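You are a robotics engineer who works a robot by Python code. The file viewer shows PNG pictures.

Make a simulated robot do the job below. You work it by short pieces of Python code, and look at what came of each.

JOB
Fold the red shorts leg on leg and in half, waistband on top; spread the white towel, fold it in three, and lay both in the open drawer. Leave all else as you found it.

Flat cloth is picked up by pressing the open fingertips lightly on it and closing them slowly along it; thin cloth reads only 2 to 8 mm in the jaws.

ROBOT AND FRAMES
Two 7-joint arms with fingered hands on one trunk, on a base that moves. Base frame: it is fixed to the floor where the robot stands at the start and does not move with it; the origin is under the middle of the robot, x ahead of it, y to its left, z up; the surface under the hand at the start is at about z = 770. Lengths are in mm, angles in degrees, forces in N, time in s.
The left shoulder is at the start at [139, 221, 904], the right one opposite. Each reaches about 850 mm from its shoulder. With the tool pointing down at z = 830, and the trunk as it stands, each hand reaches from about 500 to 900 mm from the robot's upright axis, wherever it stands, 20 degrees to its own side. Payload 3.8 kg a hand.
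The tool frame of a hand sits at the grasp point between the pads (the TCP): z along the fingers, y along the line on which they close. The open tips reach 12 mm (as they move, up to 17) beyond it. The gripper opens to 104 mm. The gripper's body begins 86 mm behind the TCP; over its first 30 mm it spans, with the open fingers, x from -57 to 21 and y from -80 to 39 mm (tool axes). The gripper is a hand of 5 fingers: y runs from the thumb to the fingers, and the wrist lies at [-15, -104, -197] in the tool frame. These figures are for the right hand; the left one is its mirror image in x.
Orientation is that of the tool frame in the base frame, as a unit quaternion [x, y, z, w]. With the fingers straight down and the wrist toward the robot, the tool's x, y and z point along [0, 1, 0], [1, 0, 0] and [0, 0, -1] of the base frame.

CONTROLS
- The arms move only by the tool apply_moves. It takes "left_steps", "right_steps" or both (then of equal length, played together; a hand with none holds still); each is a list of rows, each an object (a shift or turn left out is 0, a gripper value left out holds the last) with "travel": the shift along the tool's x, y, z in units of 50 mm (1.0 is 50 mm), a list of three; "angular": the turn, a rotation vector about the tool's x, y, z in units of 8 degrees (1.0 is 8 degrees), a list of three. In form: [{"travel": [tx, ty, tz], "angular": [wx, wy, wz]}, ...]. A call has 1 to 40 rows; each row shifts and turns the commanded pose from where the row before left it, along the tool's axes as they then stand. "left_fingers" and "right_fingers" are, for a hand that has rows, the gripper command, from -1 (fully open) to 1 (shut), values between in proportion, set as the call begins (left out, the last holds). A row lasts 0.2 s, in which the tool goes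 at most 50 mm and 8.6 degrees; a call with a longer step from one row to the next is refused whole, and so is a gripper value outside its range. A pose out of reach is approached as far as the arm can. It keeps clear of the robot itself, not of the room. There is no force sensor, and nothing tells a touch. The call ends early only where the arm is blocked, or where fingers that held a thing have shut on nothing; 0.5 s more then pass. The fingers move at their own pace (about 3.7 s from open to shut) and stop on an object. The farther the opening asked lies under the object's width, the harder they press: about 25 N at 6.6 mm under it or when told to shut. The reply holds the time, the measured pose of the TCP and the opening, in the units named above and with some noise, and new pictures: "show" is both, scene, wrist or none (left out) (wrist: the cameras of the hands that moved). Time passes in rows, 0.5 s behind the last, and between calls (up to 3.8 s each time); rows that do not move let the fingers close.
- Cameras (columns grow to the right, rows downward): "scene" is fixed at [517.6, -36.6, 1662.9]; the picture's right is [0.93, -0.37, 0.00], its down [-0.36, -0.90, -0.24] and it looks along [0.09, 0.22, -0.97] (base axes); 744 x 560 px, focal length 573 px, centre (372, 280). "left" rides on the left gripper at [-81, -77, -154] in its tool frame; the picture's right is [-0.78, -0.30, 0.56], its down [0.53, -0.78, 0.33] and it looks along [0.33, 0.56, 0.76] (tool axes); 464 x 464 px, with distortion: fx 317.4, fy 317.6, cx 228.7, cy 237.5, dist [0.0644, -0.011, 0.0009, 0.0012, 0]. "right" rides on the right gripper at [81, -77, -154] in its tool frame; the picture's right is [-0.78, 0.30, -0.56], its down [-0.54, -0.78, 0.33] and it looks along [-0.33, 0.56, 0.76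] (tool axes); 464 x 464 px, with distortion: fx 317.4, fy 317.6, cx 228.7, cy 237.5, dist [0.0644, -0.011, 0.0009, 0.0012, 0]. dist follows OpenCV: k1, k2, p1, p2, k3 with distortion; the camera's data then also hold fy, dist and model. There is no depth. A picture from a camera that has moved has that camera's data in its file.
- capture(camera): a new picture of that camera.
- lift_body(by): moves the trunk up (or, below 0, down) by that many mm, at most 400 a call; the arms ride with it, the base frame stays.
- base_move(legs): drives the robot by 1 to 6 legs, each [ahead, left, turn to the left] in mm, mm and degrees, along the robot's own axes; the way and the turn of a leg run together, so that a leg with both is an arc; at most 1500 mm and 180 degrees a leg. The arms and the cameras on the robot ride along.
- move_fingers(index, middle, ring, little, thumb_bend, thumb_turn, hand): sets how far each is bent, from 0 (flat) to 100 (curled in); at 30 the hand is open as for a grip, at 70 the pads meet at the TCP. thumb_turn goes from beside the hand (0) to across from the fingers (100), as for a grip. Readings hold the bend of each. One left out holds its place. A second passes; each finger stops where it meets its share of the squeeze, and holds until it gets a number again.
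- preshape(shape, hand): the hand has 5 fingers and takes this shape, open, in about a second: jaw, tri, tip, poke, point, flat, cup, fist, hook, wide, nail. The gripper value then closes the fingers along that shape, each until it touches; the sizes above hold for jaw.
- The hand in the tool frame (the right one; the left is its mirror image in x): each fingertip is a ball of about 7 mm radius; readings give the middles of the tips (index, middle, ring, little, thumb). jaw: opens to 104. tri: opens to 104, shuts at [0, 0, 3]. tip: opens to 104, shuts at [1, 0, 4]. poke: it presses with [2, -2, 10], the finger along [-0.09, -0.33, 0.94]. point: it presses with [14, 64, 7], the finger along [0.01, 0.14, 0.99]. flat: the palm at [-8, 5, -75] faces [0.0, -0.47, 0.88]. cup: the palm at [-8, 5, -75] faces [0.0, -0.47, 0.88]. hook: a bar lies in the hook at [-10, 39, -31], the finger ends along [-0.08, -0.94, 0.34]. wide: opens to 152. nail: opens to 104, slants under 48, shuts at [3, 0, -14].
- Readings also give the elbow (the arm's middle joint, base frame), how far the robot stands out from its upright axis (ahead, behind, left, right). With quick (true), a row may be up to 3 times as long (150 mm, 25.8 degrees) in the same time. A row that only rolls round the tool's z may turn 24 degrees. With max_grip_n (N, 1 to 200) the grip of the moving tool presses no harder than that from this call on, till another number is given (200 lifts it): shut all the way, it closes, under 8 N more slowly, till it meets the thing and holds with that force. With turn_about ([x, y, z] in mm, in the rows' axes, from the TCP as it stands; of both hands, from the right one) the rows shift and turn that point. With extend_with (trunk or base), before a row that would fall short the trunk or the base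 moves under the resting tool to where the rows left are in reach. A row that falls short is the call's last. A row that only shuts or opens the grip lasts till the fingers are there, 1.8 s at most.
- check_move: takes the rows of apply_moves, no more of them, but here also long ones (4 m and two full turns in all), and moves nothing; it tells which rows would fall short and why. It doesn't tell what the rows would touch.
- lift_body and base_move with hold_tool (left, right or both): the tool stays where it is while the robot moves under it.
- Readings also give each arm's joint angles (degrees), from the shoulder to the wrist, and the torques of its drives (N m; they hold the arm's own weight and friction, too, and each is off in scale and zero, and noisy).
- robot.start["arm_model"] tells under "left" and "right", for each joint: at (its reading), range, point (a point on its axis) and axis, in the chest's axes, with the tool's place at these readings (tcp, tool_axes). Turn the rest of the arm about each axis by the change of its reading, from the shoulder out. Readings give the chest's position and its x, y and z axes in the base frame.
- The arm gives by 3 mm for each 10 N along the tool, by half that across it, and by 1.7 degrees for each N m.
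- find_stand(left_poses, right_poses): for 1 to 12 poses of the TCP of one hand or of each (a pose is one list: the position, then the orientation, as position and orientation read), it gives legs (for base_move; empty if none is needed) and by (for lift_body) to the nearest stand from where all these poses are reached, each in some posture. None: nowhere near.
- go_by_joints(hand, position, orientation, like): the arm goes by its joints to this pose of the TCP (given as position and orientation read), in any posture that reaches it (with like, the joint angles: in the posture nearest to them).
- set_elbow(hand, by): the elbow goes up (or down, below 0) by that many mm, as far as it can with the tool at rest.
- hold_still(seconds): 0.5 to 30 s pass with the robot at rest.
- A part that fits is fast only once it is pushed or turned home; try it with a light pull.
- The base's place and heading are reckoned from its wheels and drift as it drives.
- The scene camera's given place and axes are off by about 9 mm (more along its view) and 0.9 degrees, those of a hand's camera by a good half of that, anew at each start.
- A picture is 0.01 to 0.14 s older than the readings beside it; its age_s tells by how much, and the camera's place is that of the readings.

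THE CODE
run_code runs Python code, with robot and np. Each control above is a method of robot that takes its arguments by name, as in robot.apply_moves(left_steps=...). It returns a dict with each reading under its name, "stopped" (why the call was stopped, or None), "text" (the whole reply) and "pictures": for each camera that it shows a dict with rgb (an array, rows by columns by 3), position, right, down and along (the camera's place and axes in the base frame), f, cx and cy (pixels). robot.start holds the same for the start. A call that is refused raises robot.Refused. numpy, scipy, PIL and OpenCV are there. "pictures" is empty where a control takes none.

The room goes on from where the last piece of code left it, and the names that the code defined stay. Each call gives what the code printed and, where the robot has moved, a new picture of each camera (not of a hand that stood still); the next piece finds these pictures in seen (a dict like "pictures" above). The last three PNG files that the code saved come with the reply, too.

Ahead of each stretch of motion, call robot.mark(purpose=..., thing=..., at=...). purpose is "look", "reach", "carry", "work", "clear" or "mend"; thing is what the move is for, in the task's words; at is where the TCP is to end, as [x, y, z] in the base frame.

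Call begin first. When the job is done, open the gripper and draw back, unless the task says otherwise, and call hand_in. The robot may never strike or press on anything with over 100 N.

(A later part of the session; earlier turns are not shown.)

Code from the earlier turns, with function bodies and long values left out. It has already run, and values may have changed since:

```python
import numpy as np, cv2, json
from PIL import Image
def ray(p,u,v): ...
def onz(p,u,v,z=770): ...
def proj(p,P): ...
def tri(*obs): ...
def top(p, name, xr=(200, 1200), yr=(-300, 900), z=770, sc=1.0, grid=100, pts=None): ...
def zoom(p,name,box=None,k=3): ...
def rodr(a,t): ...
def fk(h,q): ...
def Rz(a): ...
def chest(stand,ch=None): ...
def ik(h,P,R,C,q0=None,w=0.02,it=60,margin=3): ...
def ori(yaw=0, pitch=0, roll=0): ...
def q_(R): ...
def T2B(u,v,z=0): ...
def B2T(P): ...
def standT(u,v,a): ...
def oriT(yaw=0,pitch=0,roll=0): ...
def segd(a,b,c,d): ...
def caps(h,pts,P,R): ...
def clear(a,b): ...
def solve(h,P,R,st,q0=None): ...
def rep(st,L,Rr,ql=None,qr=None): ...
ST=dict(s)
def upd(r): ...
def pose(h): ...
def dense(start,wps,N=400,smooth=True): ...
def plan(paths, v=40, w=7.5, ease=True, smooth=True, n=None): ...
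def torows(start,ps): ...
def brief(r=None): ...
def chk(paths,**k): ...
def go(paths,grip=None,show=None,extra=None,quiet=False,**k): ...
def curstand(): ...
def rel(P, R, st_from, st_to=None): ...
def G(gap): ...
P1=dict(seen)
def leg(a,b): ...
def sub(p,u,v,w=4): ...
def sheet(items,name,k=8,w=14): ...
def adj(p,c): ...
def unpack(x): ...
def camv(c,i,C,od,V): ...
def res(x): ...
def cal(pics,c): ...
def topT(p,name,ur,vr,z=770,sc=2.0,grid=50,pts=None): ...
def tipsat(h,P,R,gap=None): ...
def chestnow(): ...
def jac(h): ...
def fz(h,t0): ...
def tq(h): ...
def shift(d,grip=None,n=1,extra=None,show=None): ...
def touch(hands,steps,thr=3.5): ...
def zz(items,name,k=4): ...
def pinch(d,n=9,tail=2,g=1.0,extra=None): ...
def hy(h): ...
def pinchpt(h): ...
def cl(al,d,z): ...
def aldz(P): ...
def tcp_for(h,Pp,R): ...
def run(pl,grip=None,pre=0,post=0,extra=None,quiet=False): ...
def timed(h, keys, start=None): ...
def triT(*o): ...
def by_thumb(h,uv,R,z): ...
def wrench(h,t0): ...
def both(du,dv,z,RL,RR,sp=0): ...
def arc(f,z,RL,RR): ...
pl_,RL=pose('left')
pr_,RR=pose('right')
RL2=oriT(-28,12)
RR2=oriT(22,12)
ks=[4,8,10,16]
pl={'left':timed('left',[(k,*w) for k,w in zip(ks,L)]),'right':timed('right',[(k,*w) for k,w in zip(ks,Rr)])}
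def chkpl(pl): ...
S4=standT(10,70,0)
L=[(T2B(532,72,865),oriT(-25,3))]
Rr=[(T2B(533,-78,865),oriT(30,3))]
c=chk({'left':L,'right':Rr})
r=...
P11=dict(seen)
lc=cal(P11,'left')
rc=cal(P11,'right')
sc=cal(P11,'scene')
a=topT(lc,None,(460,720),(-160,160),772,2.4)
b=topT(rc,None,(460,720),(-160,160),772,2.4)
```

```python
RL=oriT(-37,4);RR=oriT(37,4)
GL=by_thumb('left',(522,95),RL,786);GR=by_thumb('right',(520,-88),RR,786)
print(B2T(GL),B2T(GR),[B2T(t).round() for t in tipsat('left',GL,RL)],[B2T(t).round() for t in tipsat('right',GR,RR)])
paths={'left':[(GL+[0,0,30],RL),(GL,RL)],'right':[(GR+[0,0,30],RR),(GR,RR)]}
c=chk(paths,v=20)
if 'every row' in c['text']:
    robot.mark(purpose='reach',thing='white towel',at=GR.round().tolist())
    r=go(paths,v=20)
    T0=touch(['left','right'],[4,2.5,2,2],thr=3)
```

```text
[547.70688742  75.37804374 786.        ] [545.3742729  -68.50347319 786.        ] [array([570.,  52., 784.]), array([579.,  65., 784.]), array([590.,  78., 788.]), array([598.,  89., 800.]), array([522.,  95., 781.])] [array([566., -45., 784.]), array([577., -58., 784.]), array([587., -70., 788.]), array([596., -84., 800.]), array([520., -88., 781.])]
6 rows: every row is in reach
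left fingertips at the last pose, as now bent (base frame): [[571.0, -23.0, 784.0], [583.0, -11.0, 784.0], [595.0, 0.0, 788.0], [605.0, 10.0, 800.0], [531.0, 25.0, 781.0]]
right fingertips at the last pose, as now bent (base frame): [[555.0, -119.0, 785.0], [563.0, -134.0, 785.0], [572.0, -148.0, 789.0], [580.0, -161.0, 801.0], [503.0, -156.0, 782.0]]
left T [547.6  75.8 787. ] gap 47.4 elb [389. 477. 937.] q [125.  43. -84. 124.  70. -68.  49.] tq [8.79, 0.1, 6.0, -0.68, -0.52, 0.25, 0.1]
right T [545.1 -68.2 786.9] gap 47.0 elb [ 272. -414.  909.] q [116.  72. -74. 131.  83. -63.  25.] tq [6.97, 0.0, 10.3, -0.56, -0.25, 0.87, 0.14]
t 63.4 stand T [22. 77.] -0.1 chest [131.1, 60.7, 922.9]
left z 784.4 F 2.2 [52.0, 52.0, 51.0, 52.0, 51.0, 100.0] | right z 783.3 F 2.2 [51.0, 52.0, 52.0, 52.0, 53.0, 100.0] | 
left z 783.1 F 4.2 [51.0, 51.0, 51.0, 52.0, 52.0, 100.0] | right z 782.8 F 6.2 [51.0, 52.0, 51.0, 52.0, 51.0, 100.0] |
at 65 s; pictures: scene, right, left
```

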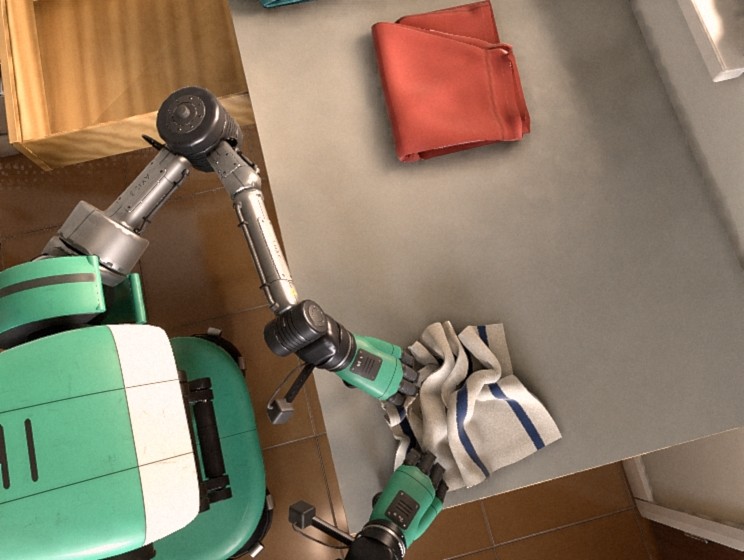

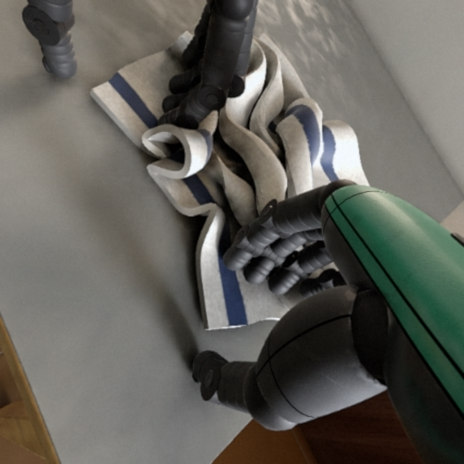

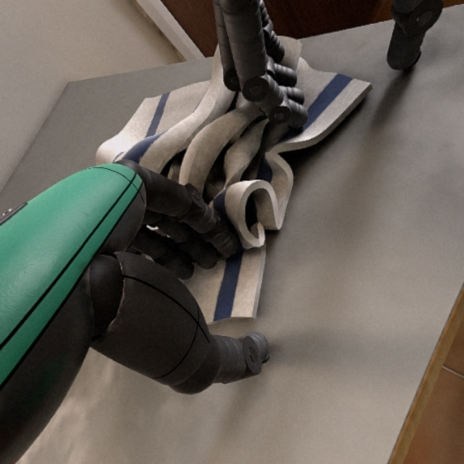

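```python
robot.mark(purpose='reach',thing='white towel',at=(pose('right')[0]+18*hy('right')).round().tolist())
r=pinch({'left':18*hy('left')+[0,0,-1],'right':18*hy('right')+[0,0,-0.5]},n=8,tail=3)
print(ST['left_fingertips'],ST['right_fingertips'])
for h in T0:print(h,fz(h,T0[h]),B2T(pinchpt(h)).round())
```

```text
left T [562.3  63.8 783. ] gap 0.0 elb [398. 465. 933.] q [124.  40. -84. 121.  69. -67.  49.] tq [7.05, -0.71, 3.8, 0.03, 0.46, -0.48, -0.08]
right T [559.1 -58.2 782.4] gap 0.3 elb [ 287. -407.  911.] q [117.  69. -77. 128.  81. -62.  26.] tq [5.86, -0.61, 7.81, 0.22, 0.24, 0.06, 0.17]
t 67.3 stand T [22. 77.] -0.2 chest [130.5, 60.6, 923.0]
[[-4.9, 11.3, 3.3], [12.7, 7.1, 5.3], [28.4, 4.6, 0.1], [42.0, 6.1, -12.8], [-0.4, -2.8, 1.7]] [[5.9, -0.9, 3.4], [-8.2, -0.6, 3.2], [-27.1, -0.6, 0.1], [-42.9, 2.8, -11.7], [0.8, -16.2, 2.0]]
left 4.99329013742919 [566.  63. 780.]
right 4.661782054131897 [553. -63. 779.]
at 67 s; pictures: scene, right, left
```

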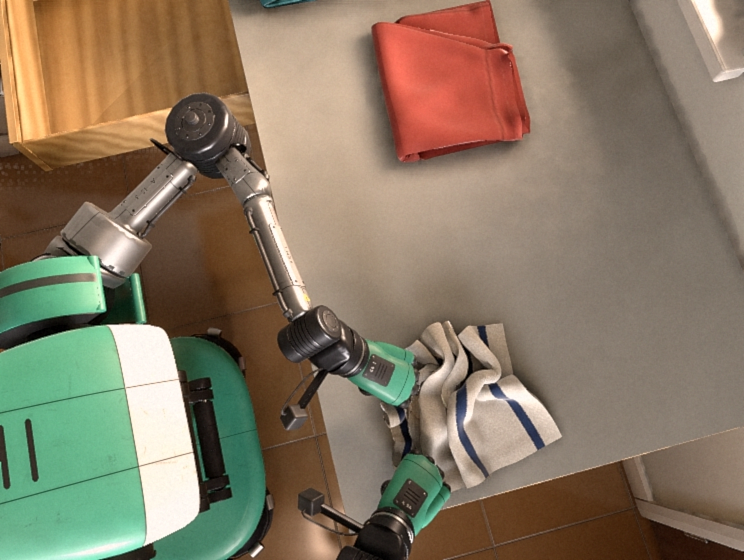

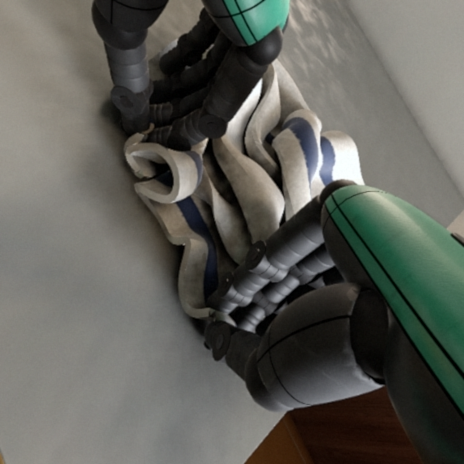

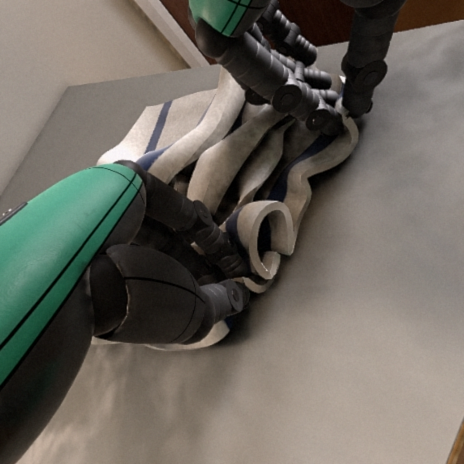

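```python
VAX=T2B(0,1,0)
def lean(R,a): return rodr(VAX,np.radians(-a))@R     # a>0: fingers point forward (+u)
def pair(u,v,z,w,yaw,ln,yawr=None):
    RL=lean(oriT(-yaw),ln);RR=lean(oriT(yawr if yawr is not None else yaw),ln)
    return (tcp_for('left',T2B(u,v+w/2,z),RL),RL),(tcp_for('right',T2B(u,v-w/2,z),RR),RR)
def P2H(w): return {'left':[x[0] for x in w],'right':[x[1] for x in w]}
w=[pair(560,3,825,135,37,3),pair(600,45,960,205,35,12),pair(720,100,1230,235,30,40)]
paths=P2H(w);c=chk(paths,v=34)
if 'every row' in c['text']:
    robot.mark(purpose='work',thing='white towel: spread',at=w[-1][1][0].round().tolist())
    r=go(paths,v=34)
```

```text
17 rows: every row is in reach
left fingertips at the last pose, as now bent (base frame): [[747.0, 109.0, 1227.0], [754.0, 126.0, 1228.0], [757.0, 142.0, 1236.0], [758.0, 153.0, 1251.0], [741.0, 121.0, 1222.0]]
right fingertips at the last pose, as now bent (base frame): [[717.0, -104.0, 1229.0], [721.0, -121.0, 1234.0], [724.0, -134.0, 1242.0], [723.0, -146.0, 1257.0], [707.0, -114.0, 1223.0]]
left T [ 718.5  218.5 1224.8] gap 0.0 elb [ 366.  420. 1073.] q [154.  30. -68.  63.  78. -70.   0.] tq [9.75, -1.39, 4.43, -0.23, -0.44, 0.95, 0.09]
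right T [ 725.7  -12.9 1233.2] gap 0.0 elb [ 375. -223. 1084.] q [155.  21. -67.  56.  74. -70.   2.] tq [11.08, -0.78, 7.01, -0.13, -0.35, 1.18, 0.14]
t 71.6 stand T [22. 77.] -0.1 chest [131.4, 60.5, 922.4]
at 72 s; pictures: scene, right, left
```

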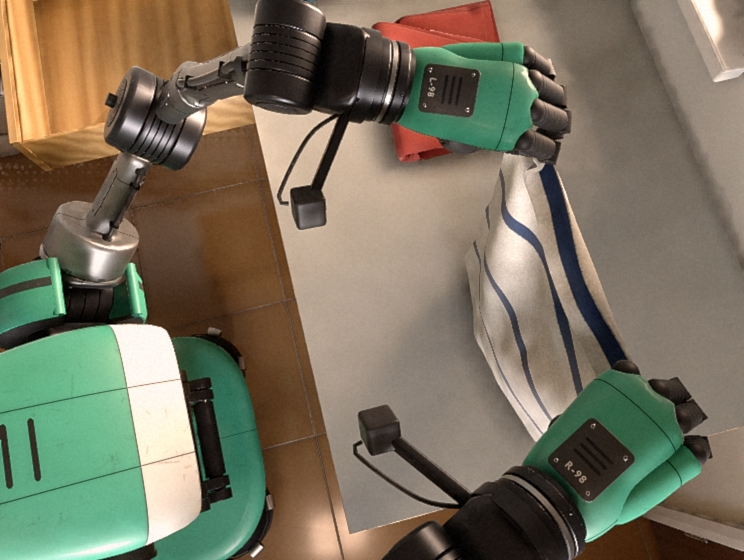

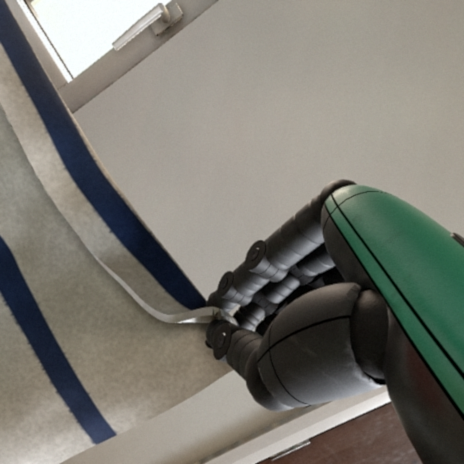

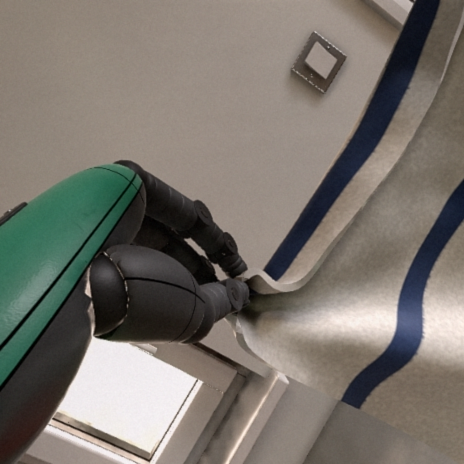

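```python
P12={c:robot.capture(camera=c)['pictures'][c] for c in('scene','left','right')}
zoom(P12['scene'],'a.png',(430,130,700,470),3.2)
sc=cal(P12,'scene');lc=cal(P12,'left');rc=cal(P12,'right')
for h in('left','right'):print(h,B2T(pinchpt(h)).round(1),proj(sc,pinchpt(h)))
Image.fromarray(np.hstack([P12['left']['rgb'],P12['right']['rgb']])).resize((1600,800),Image.LANCZOS).save('b.png')
```

```text
left [ 723.7  217.6 1225.1] [544.57273908 147.9540775 ]
right [ 723.2  -17.8 1228.2] [641.35069384 415.95134726]
at 73 s; pictures: a.png, b.png
```

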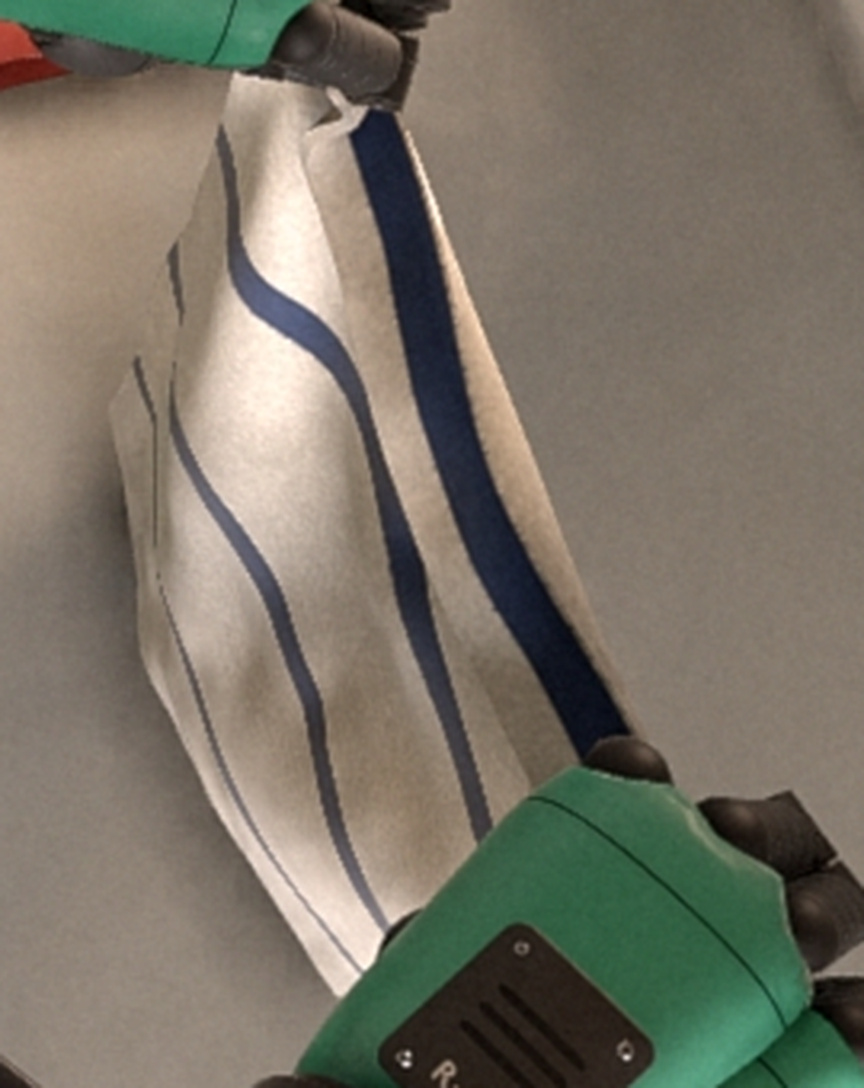

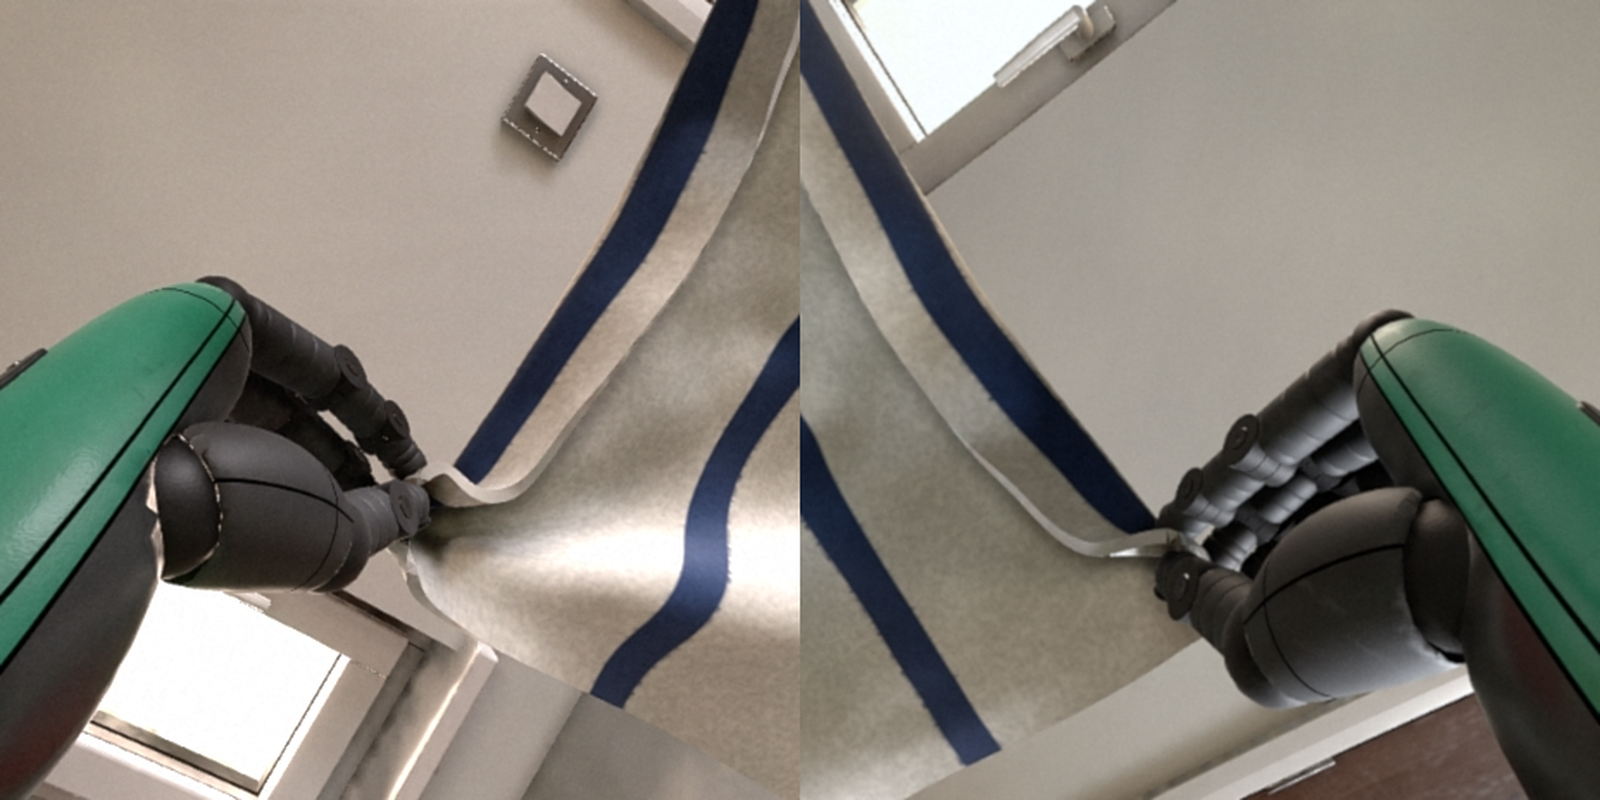

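```python
print('s2 left',triT((lc,352,405),(sc,498.8,169)))
for n,(u,v) in dict(s3=(484.5,206),s4=(472.5,242),c=(464,258)).items():
    print(n,[B2T(onz(sc,u,v,z)).round().tolist() for z in(1050,1000,950,900,850,800)])
s1=cal(P1,'scene')
for n,(u,v) in dict(FR=(561.4,437),st1=(541,446),st2=(487,474)).items():print(n,B2T(onz(s1,u,v,778)).round())
```

```text
s2 left (array([ 712.1,  242. , 1129.7]), array([3.6, 3.6]))
s3 [[711.0, 236.0, 1050.0], [726.0, 253.0, 1000.0], [742.0, 269.0, 950.0], [757.0, 286.0, 900.0], [772.0, 302.0, 850.0], [788.0, 318.0, 800.0]]
s4 [[684.0, 197.0, 1050.0], [698.0, 210.0, 1000.0], [711.0, 224.0, 950.0], [724.0, 237.0, 900.0], [737.0, 250.0, 850.0], [751.0, 264.0, 800.0]]
c [[669.0, 181.0, 1050.0], [681.0, 193.0, 1000.0], [693.0, 205.0, 950.0], [706.0, 217.0, 900.0], [718.0, 229.0, 850.0], [730.0, 241.0, 800.0]]
FR [799. -63. 778.]
st1 [764. -68. 778.]
st2 [673. -86. 778.]
at 73 s; pictures: none, as the robot has not moved
```

```python
w=[pair(820,100,1185,246,30,50),pair(880,100,1128,248,30,52),pair(850,100,1085,248,30,48),pair(700,100,935,248,30,32),pair(580,100,825,248,32,22),pair(535,100,793,248,33,16),pair(520,100,782,248,33,14)]
paths=P2H(w);c=chk(paths,v=30)
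if 'every row' in c['text']:
    robot.mark(purpose='work',thing='white towel: spread',at=w[-1][1][0].round().tolist())
    r=go(paths,v=30)
```

```text
25 rows: left hand would fall short: row 24, 25 (row 24: joint 4 at its end (1 is at the shoulder); short by 10.0 mm and 1.0 degrees; the last pose is in reach with the trunk moved by 50.0 mm; with extend_with the robot looks for a place from which the rows are in reach)
left fingertips at the last pose, as now bent (base frame): [[545.0, 141.0, 783.0], [554.0, 160.0, 782.0], [560.0, 173.0, 789.0], [568.0, 182.0, 803.0], [539.0, 154.0, 782.0]]
right fingertips at the last pose, as now bent (base frame): [[516.0, -83.0, 782.0], [522.0, -100.0, 784.0], [528.0, -113.0, 789.0], [534.0, -126.0, 803.0], [505.0, -94.0, 782.0]]
at 73 s; pictures: scene
```

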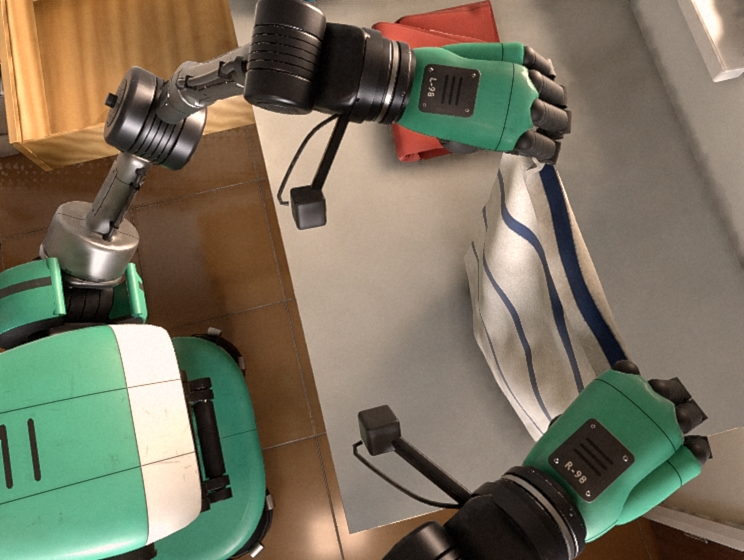

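```python
w=[pair(820,95,1185,246,30,50),pair(888,95,1128,248,30,54),pair(860,95,1085,248,30,48),pair(710,95,935,248,30,30),pair(595,95,825,248,33,16),pair(550,95,793,248,35,9),pair(535,95,782,248,35,6)]
paths=P2H(w);c=chk(paths,v=30)
if 'every row' in c['text']:
    robot.mark(purpose='work',thing='white towel: spread',at=w[-1][1][0].round().tolist())
    r=go(paths,v=30)
```

```text
25 rows: every row is in reach
left fingertips at the last pose, as now bent (base frame): [[559.0, 134.0, 782.0], [568.0, 152.0, 781.0], [576.0, 165.0, 787.0], [586.0, 174.0, 800.0], [553.0, 147.0, 783.0]]
right fingertips at the last pose, as now bent (base frame): [[530.0, -90.0, 781.0], [537.0, -106.0, 782.0], [544.0, -120.0, 786.0], [552.0, -132.0, 799.0], [520.0, -102.0, 782.0]]
left T [530.5 218.8 786.5] gap 0.0 elb [269. 571. 915.] q [120.  74. -78. 137.  76. -65.  32.] tq [4.98, 0.02, 4.16, -0.14, 0.47, -0.16, 0.07]
right T [540.4 -23.8 785. ] gap 0.0 elb [ 312. -392.  913.] q [118.  63. -77. 134.  72. -68.  39.] tq [6.88, -1.06, 9.18, -0.79, 0.05, 0.27, 0.04]
t 78.4 stand T [22. 77.] -0.1 chest [131.2, 60.6, 922.4]
at 79 s; pictures: scene, right, left
```

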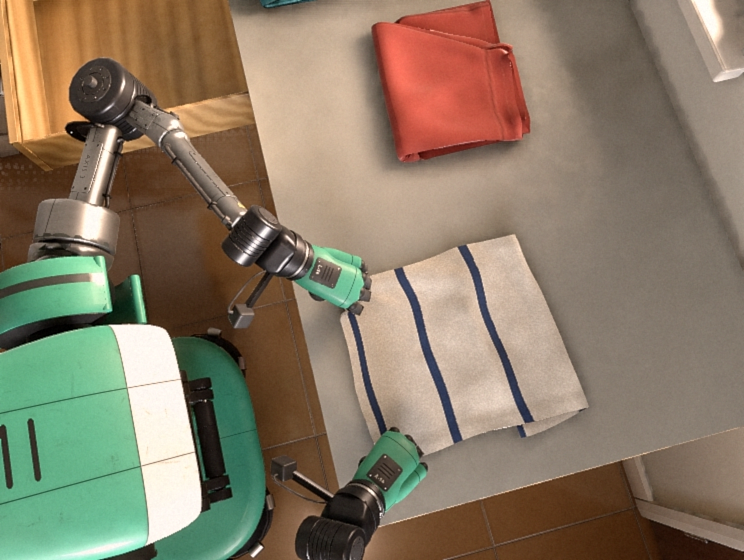

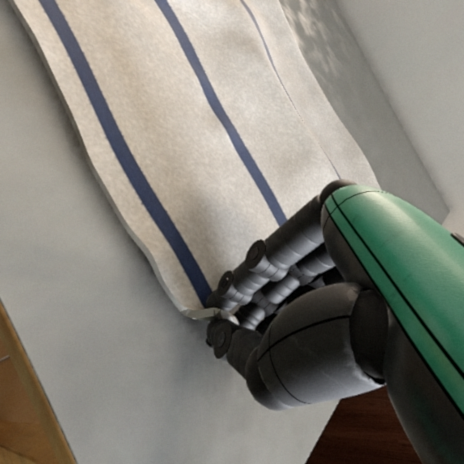

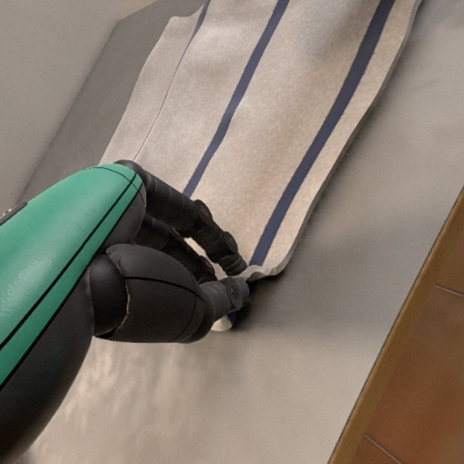

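```python
P13=dict(seen);sc=cal(P13,'scene')
topT(sc,'a.png',(430,950),(-150,350),773,2)
```

```text
at 79 s; pictures: a.png
```

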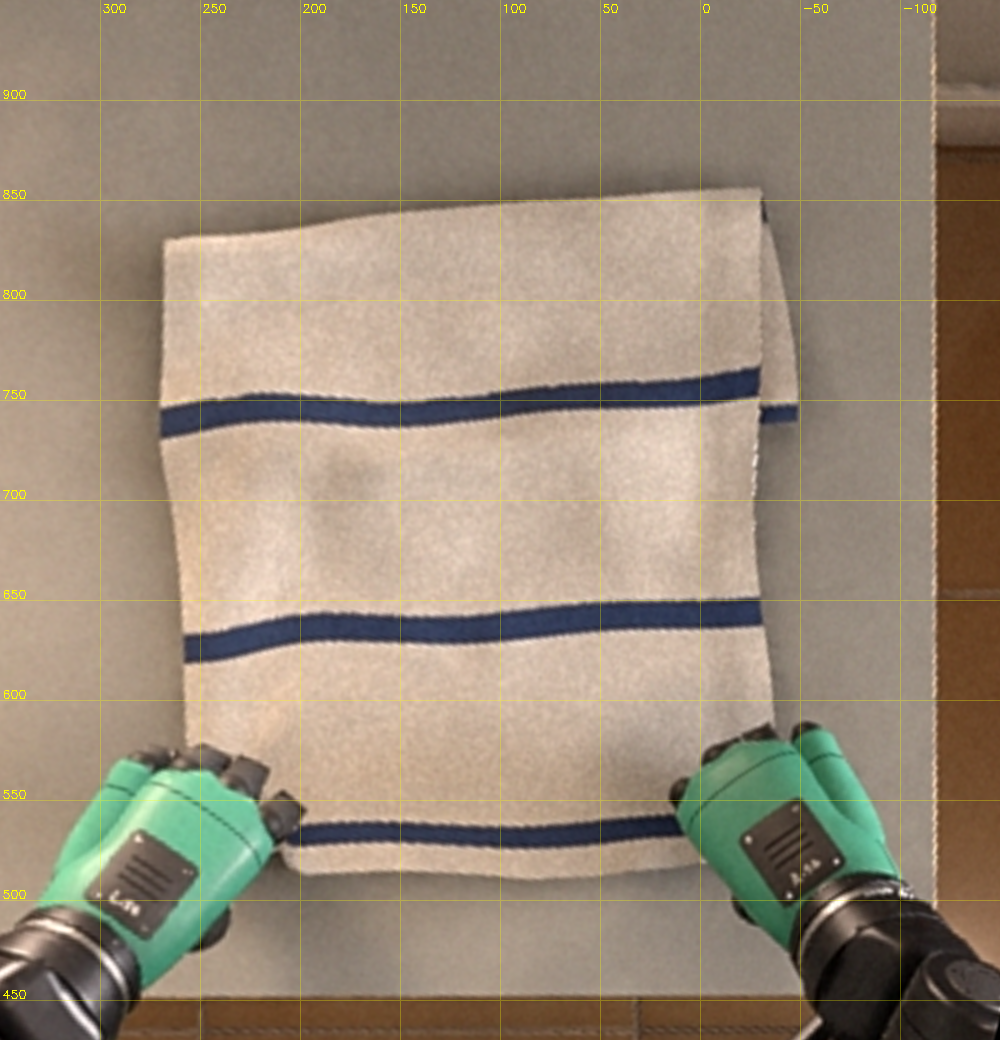

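```python
w=[pair(560,95,850,248,34,12),pair(640,95,1030,248,32,32),pair(790,95,1295,248,30,62)]
paths=P2H(w);c=chk(paths,v=38)
if 'every row' in c['text']:
    robot.mark(purpose='mend',thing='white towel: spread',at=w[-1][1][0].round().tolist())
    r=go(paths,v=38)
    r=upd(robot.base_move(legs=[leg(curstand(),standT(165,85,0))]));brief(r)
```

```text
17 rows: every row is in reach
left fingertips at the last pose, as now bent (base frame): [[815.0, 101.0, 1294.0], [822.0, 120.0, 1297.0], [822.0, 134.0, 1305.0], [817.0, 146.0, 1318.0], [812.0, 112.0, 1287.0]]
right fingertips at the last pose, as now bent (base frame): [[781.0, -122.0, 1297.0], [783.0, -139.0, 1303.0], [782.0, -151.0, 1312.0], [775.0, -163.0, 1327.0], [774.0, -133.0, 1290.0]]
left T [ 789.5  219.7 1288.6] gap 0.0 elb [ 383.  394. 1066.] q [151.  25. -66.  53.  67. -46.  -8.] tq [11.24, -0.9, 3.99, 0.53, -0.26, 0.92, 0.06]
right T [ 789.9  -23.2 1301.1] gap 0.0 elb [ 387. -202. 1076.] q [152.  16. -63.  46.  63. -47.  -7.] tq [12.89, -1.06, 6.74, 0.45, -0.18, 1.11, 0.05]
t 83.2 stand T [22. 77.] -0.1 chest [131.5, 60.5, 922.4]
left T [ 930.1  225.2 1288.8] gap 0.0 elb [ 526.  400. 1066.] q [151.  25. -66.  53.  67. -46.  -8.] tq [10.98, -1.51, 3.84, 0.51, -0.24, 0.95, 0.1]
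right T [ 929.9  -17.2 1301.2] gap 0.0 elb [ 528. -197. 1076.] q [151.  17. -63.  46.  63. -47.  -7.] tq [12.46, -0.52, 6.47, 1.24, -0.24, 1.13, 0.16]
t 86.2 stand T [159.  80.] -0.3 chest [272.0, 48.3, 922.5]
at 87 s; pictures: scene, right, left
```

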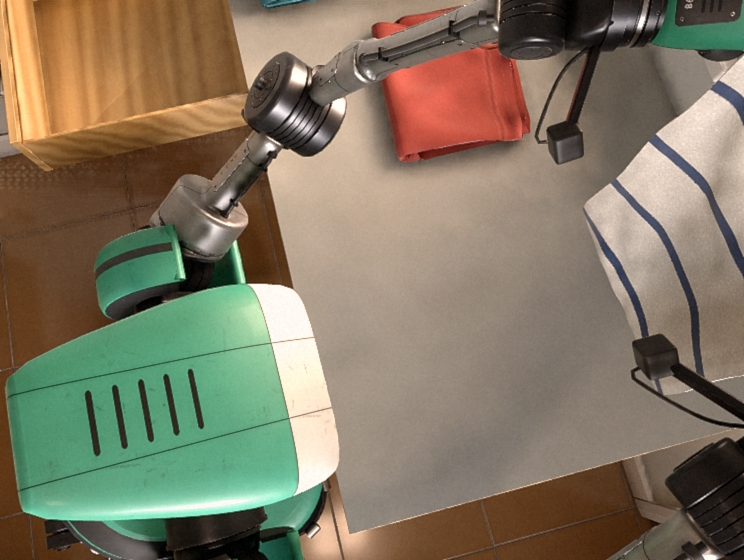

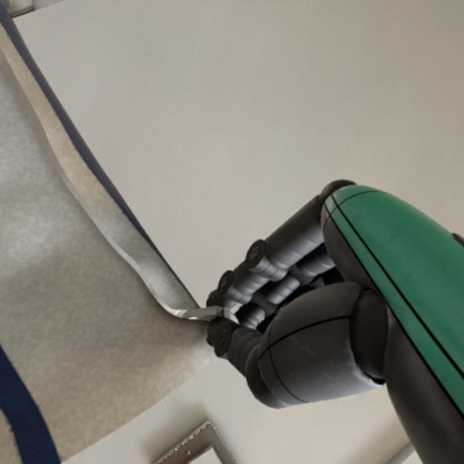

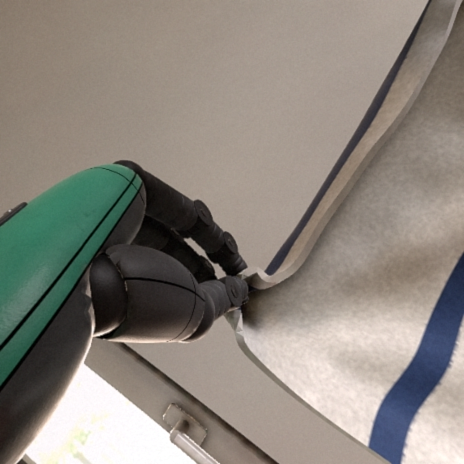

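```python
sc=cal(seen,'scene');print([B2T(onz(sc,584,208,z)).round().tolist() for z in(770,800,830,860)])
w=[pair(1000,97,1280,248,30,74),pair(980,97,1243,248,30,68),pair(785,97,1045,248,30,38)]
paths=P2H(w);c=chk(paths,v=30)
if 'every row' in c['text']:
    robot.mark(purpose='mend',thing='white towel: spread',at=w[-1][1][0].round().tolist())
    r=go(paths,v=30)
```

```text
[[960.0, 284.0, 770.0], [946.0, 275.0, 800.0], [931.0, 267.0, 830.0], [917.0, 259.0, 860.0]]
15 rows: every row is in reach
left fingertips at the last pose, as now bent (base frame): [[808.0, 105.0, 1046.0], [816.0, 124.0, 1048.0], [819.0, 138.0, 1055.0], [820.0, 149.0, 1070.0], [803.0, 116.0, 1042.0]]
right fingertips at the last pose, as now bent (base frame): [[779.0, -121.0, 1045.0], [782.0, -139.0, 1049.0], [785.0, -152.0, 1057.0], [784.0, -164.0, 1073.0], [769.0, -132.0, 1041.0]]
left T [ 779.3  221.9 1044.4] gap 0.0 elb [468. 536. 971.] q [135.  57. -65. 116.  67. -68.  27.] tq [8.62, -1.01, 5.82, -2.1, -0.82, 0.39, 0.08]
right T [ 787.  -23. 1049.] gap 0.0 elb [ 494. -344.  975.] q [133.  50. -63. 113.  63. -72.  29.] tq [9.48, -2.07, 9.78, -2.93, -0.52, 0.54, 0.06]
t 92.8 stand T [159.  80.] -0.3 chest [271.7, 48.5, 923.0]
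at 93 s; pictures: scene, right, left
```

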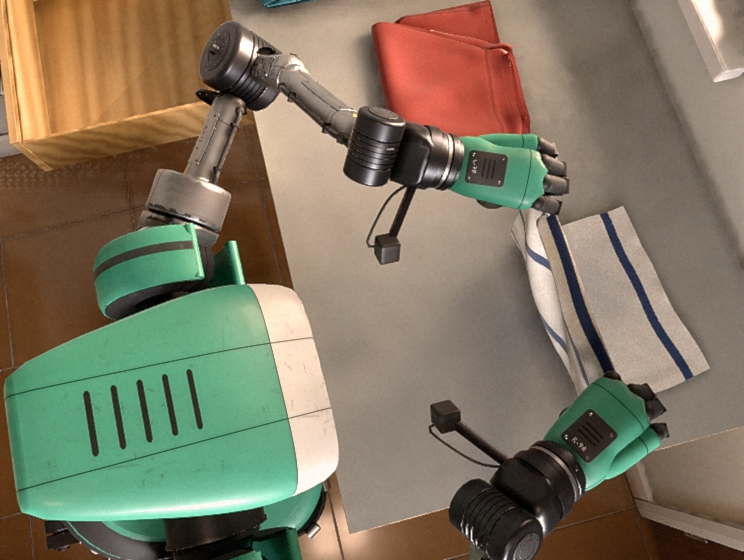

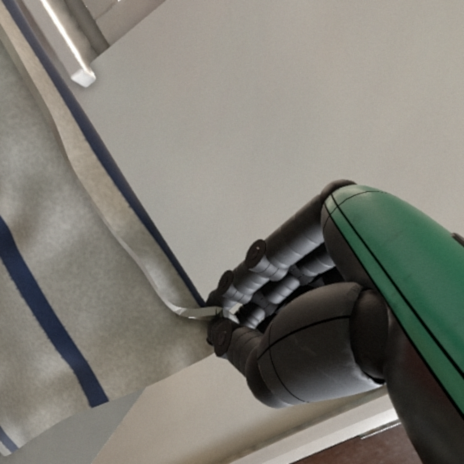

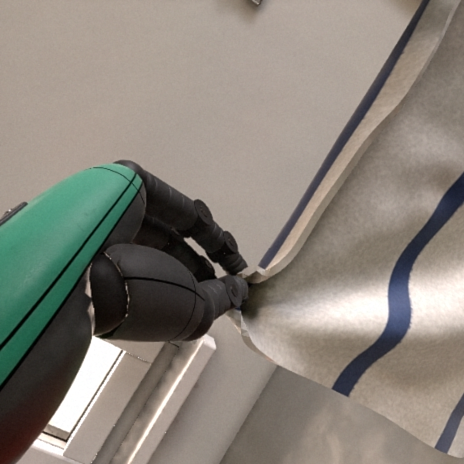

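```python
sc=cal(seen,'scene');print(B2T(onz(sc,623,206,772)),B2T(onz(sc,709,368,772)))
S5=standT(0,80,0)
robot.mark(purpose='mend',thing='white towel: spread',at=rel(*pose('right'),curstand(),S5)[0].round().tolist())
r=upd(robot.base_move(legs=[leg(curstand(),S5)]));brief(r)
top_=topT(cal(r['pictures'],'scene'),'a.png',(430,1080),(-150,350),772,1.5)
```

```text
[1025.12138833  270.53561534  772.        ] [1062.19876055  -20.69015282  772.        ]
left T [ 625.5  225.1 1043.7] gap 0.0 elb [313. 537. 971.] q [135.  57. -65. 116.  67. -68.  27.] tq [8.59, -1.58, 5.94, -2.32, -0.84, 0.47, 0.02]
right T [ 633.9  -19.6 1048.6] gap 0.0 elb [ 341. -341.  975.] q [133.  49. -63. 112.  63. -72.  29.] tq [10.02, -1.18, 10.1, -3.23, -0.54, 0.5, 0.04]
t 95.7 stand T [ 6. 87.] -0.2 chest [119.1, 69.8, 923.0]
at 96 s; pictures: scene, right, left, a.png
```

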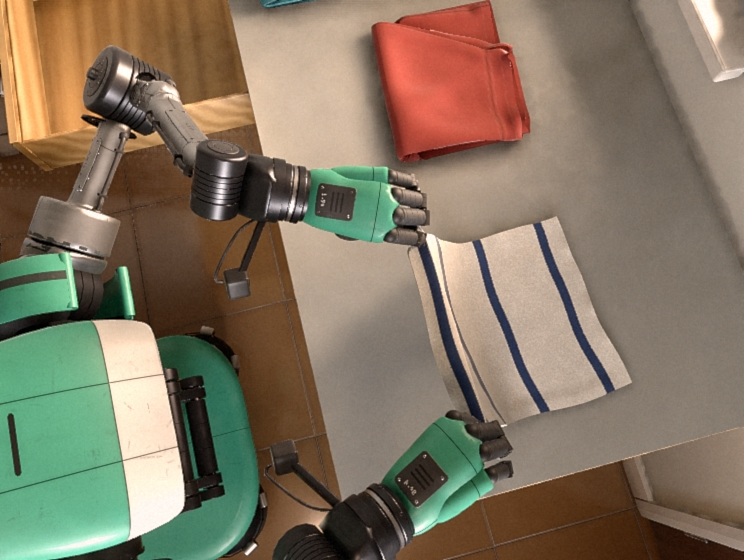

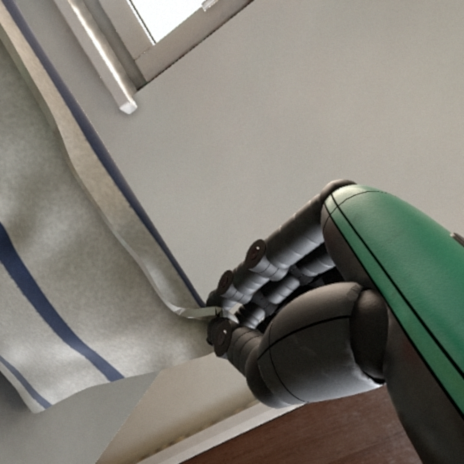

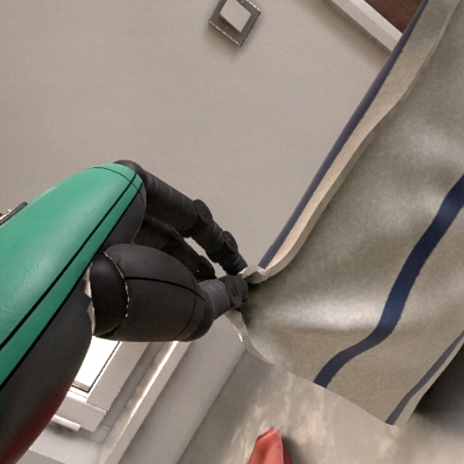

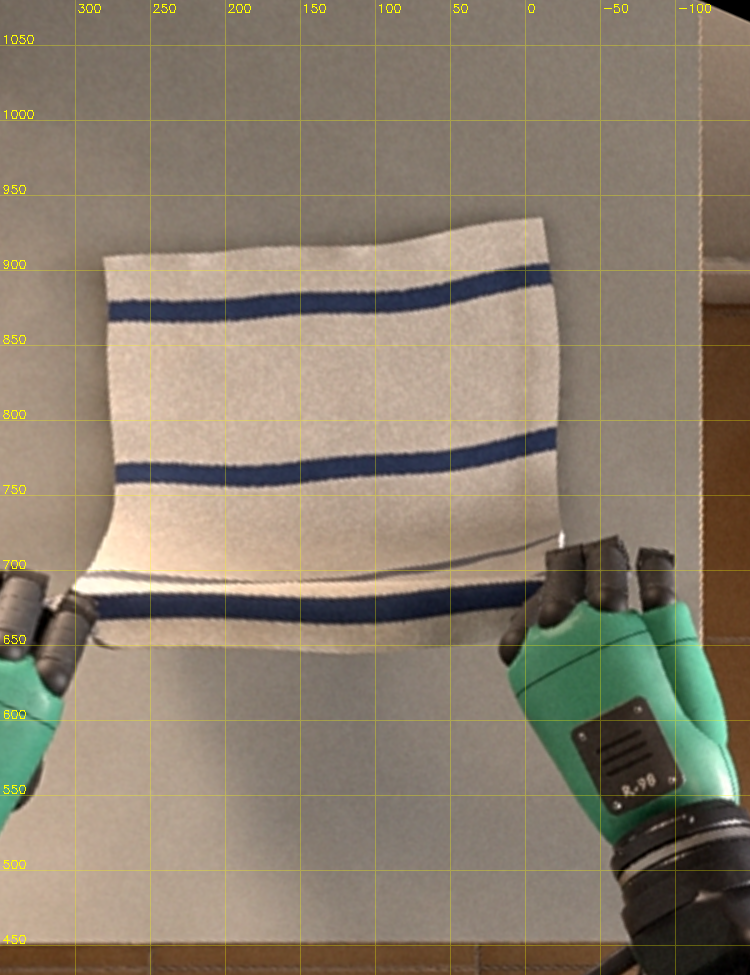

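```python
robot.mark(purpose='mend',thing='white towel: spread',at=T2B(465,-24,785).round().tolist())
r=upd(robot.base_move(legs=[leg(curstand(),standT(-65,87,0))],hold_tool='both'));brief(r)
w=[pair(565,102,915,248,32,24),pair(495,102,820,248,34,13),pair(463,102,783,248,35,7)]
paths=P2H(w);c=chk(paths,v=26)
if 'every row' in c['text'] and not r['stopped']: r=go(paths,v=26)
```

```text
left T [ 627.6  224.1 1043.5] gap 0.0 elb [275. 510. 970.] q [132.  49. -66. 101.  64. -64.  20.] tq [10.32, -1.52, 6.47, -0.98, -0.75, 0.57, 0.06]
right T [ 634.8  -21.5 1048.2] gap 0.0 elb [ 296. -316.  971.] q [131.  43. -64.  98.  60. -66.  21.] tq [11.9, -0.63, 11.19, -1.26, -0.56, 0.79, 0.08]
t 98.9 stand T [-64.  86.] -0.2 chest [49.5, 79.0, 923.1]
14 rows: every row is in reach
left fingertips at the last pose, as now bent (base frame): [[489.0, 152.0, 783.0], [498.0, 172.0, 782.0], [506.0, 184.0, 788.0], [515.0, 193.0, 801.0], [483.0, 164.0, 784.0]]
right fingertips at the last pose, as now bent (base frame): [[459.0, -72.0, 782.0], [464.0, -90.0, 783.0], [472.0, -103.0, 787.0], [480.0, -115.0, 801.0], [449.0, -84.0, 783.0]]
left T [458.1 228.5 787.2] gap 0.0 elb [188. 576. 908.] q [115.  73. -73. 136.  75. -65.  31.] tq [5.59, -0.24, 4.02, -0.19, 0.37, -0.42, 0.06]
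right T [466.  -16.4 786. ] gap 0.0 elb [ 234. -383.  900.] q [112.  62. -71. 133.  70. -69.  37.] tq [8.81, -0.7, 10.12, -1.22, -0.29, 0.25, 0.02]
t 103.1 stand T [-64.  86.] -0.2 chest [49.1, 79.2, 923.0]
at 103 s; pictures: scene, right, left
```

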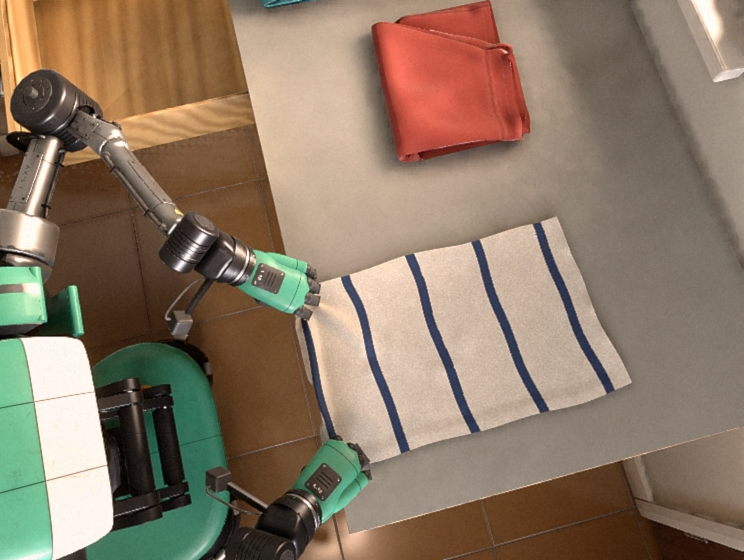

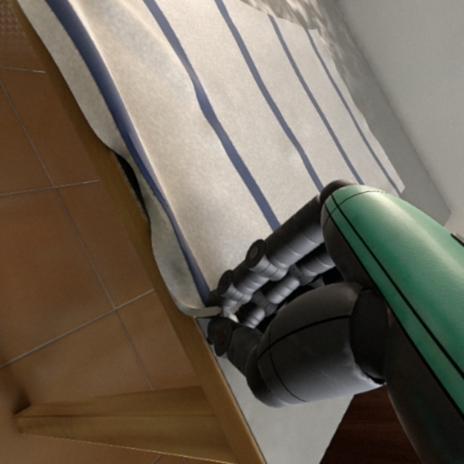

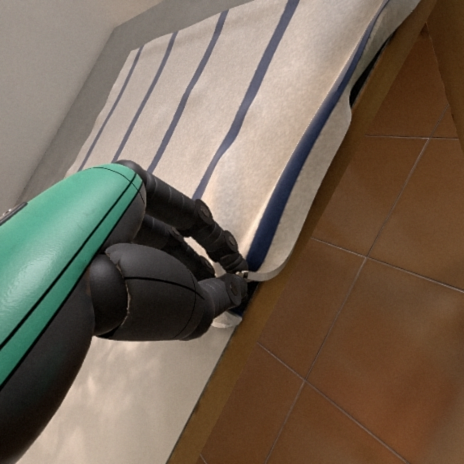

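```python
pl_,RL=pose('left');pr_,RR=pose('right');yl=hy('left');yr=hy('right')
L=[(pl_-10*yl,RL),(pl_-22*yl+[0,0,2],RL),(pl_-24*yl+[0,0,30],RL),(T2B(560,240,880),oriT(-15,0)),(T2B(735,250,875),oriT(0,-2))]
Rr=[(pr_-10*yr,RR),(pr_-22*yr+[0,0,2],RR),(pr_-24*yr+[0,0,30],RR),(T2B(570,-10,880),oriT(15,0)),(T2B(755,0,875),oriT(5,-2))]
ks=[3,6,8,13,19]
pl={'left':timed('left',[(k,*w) for k,w in zip(ks,L)]),'right':timed('right',[(k,*w) for k,w in zip(ks,Rr)])}
if chkpl(pl):
    robot.mark(purpose='clear',thing='white towel',at=Rr[-1][0].round().tolist())
    r=run(pl,grip={'left':G(46),'right':G(46)},pre=3)
```

```text
['every row is in reach']
left T [735.2 249.6 872.1] gap 47.0 elb [349. 383. 966.] q [129.  21. -77.  48.  71. -78.  26.] tq [13.64, -0.16, 4.55, 0.96, -0.18, 0.46, 0.03]
right T [755.2  -1.3 873.3] gap 45.1 elb [ 356. -108.  979.] q [131.   0. -74.  20.  70. -74.  16.] tq [16.31, 0.76, 3.81, 2.68, -0.06, 0.77, 0.15]
t 109.6 stand T [-64.  86.] -0.2 chest [49.4, 79.1, 922.4]
at 110 s; pictures: scene, right, left
```

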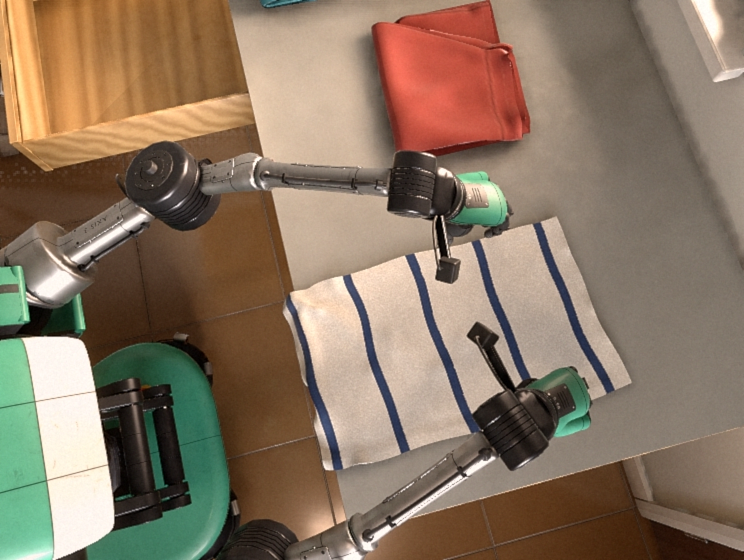

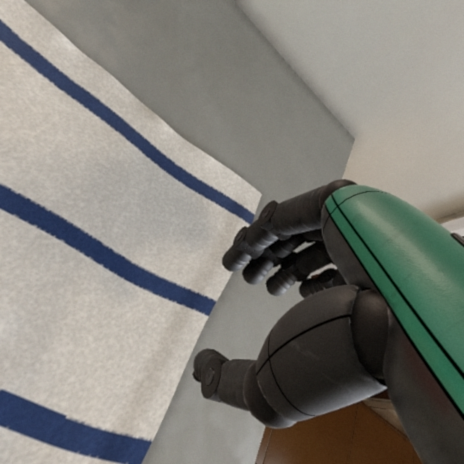

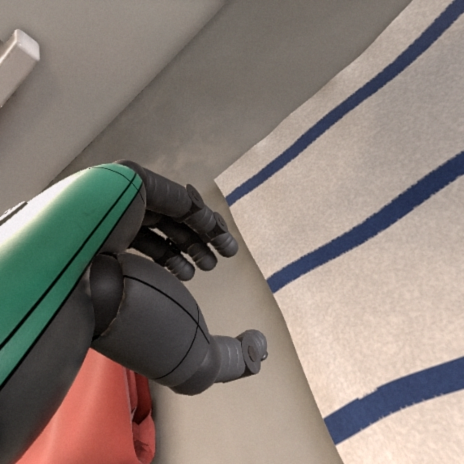

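```python
P14=dict(seen);sc=cal(P14,'scene')
robot.mark(purpose='reach',thing='white towel: far corners',at=T2B(920,0,873).round().tolist())
r=upd(robot.base_move(legs=[leg(curstand(),standT(100,90,0))]));brief(r)
topT(sc,'a.png',(380,1000),(-150,350),772,1.6)
```

```text
left T [895.4 252.3 871.5] gap 47.0 elb [510. 387. 966.] q [129.  21. -77.  48.  71. -78.  26.] tq [13.72, -0.35, 4.53, 1.2, -0.23, 0.52, 0.08]
right T [914.9   1.7 873.2] gap 45.1 elb [ 515. -104.  979.] q [131.   0. -74.  20.  70. -74.  16.] tq [15.81, -0.2, 4.04, 2.75, -0.08, 0.75, 0.11]
t 111.9 stand T [92. 87.] -0.1 chest [208.3, 61.8, 922.7]
at 112 s; pictures: scene, right, left, a.png
```

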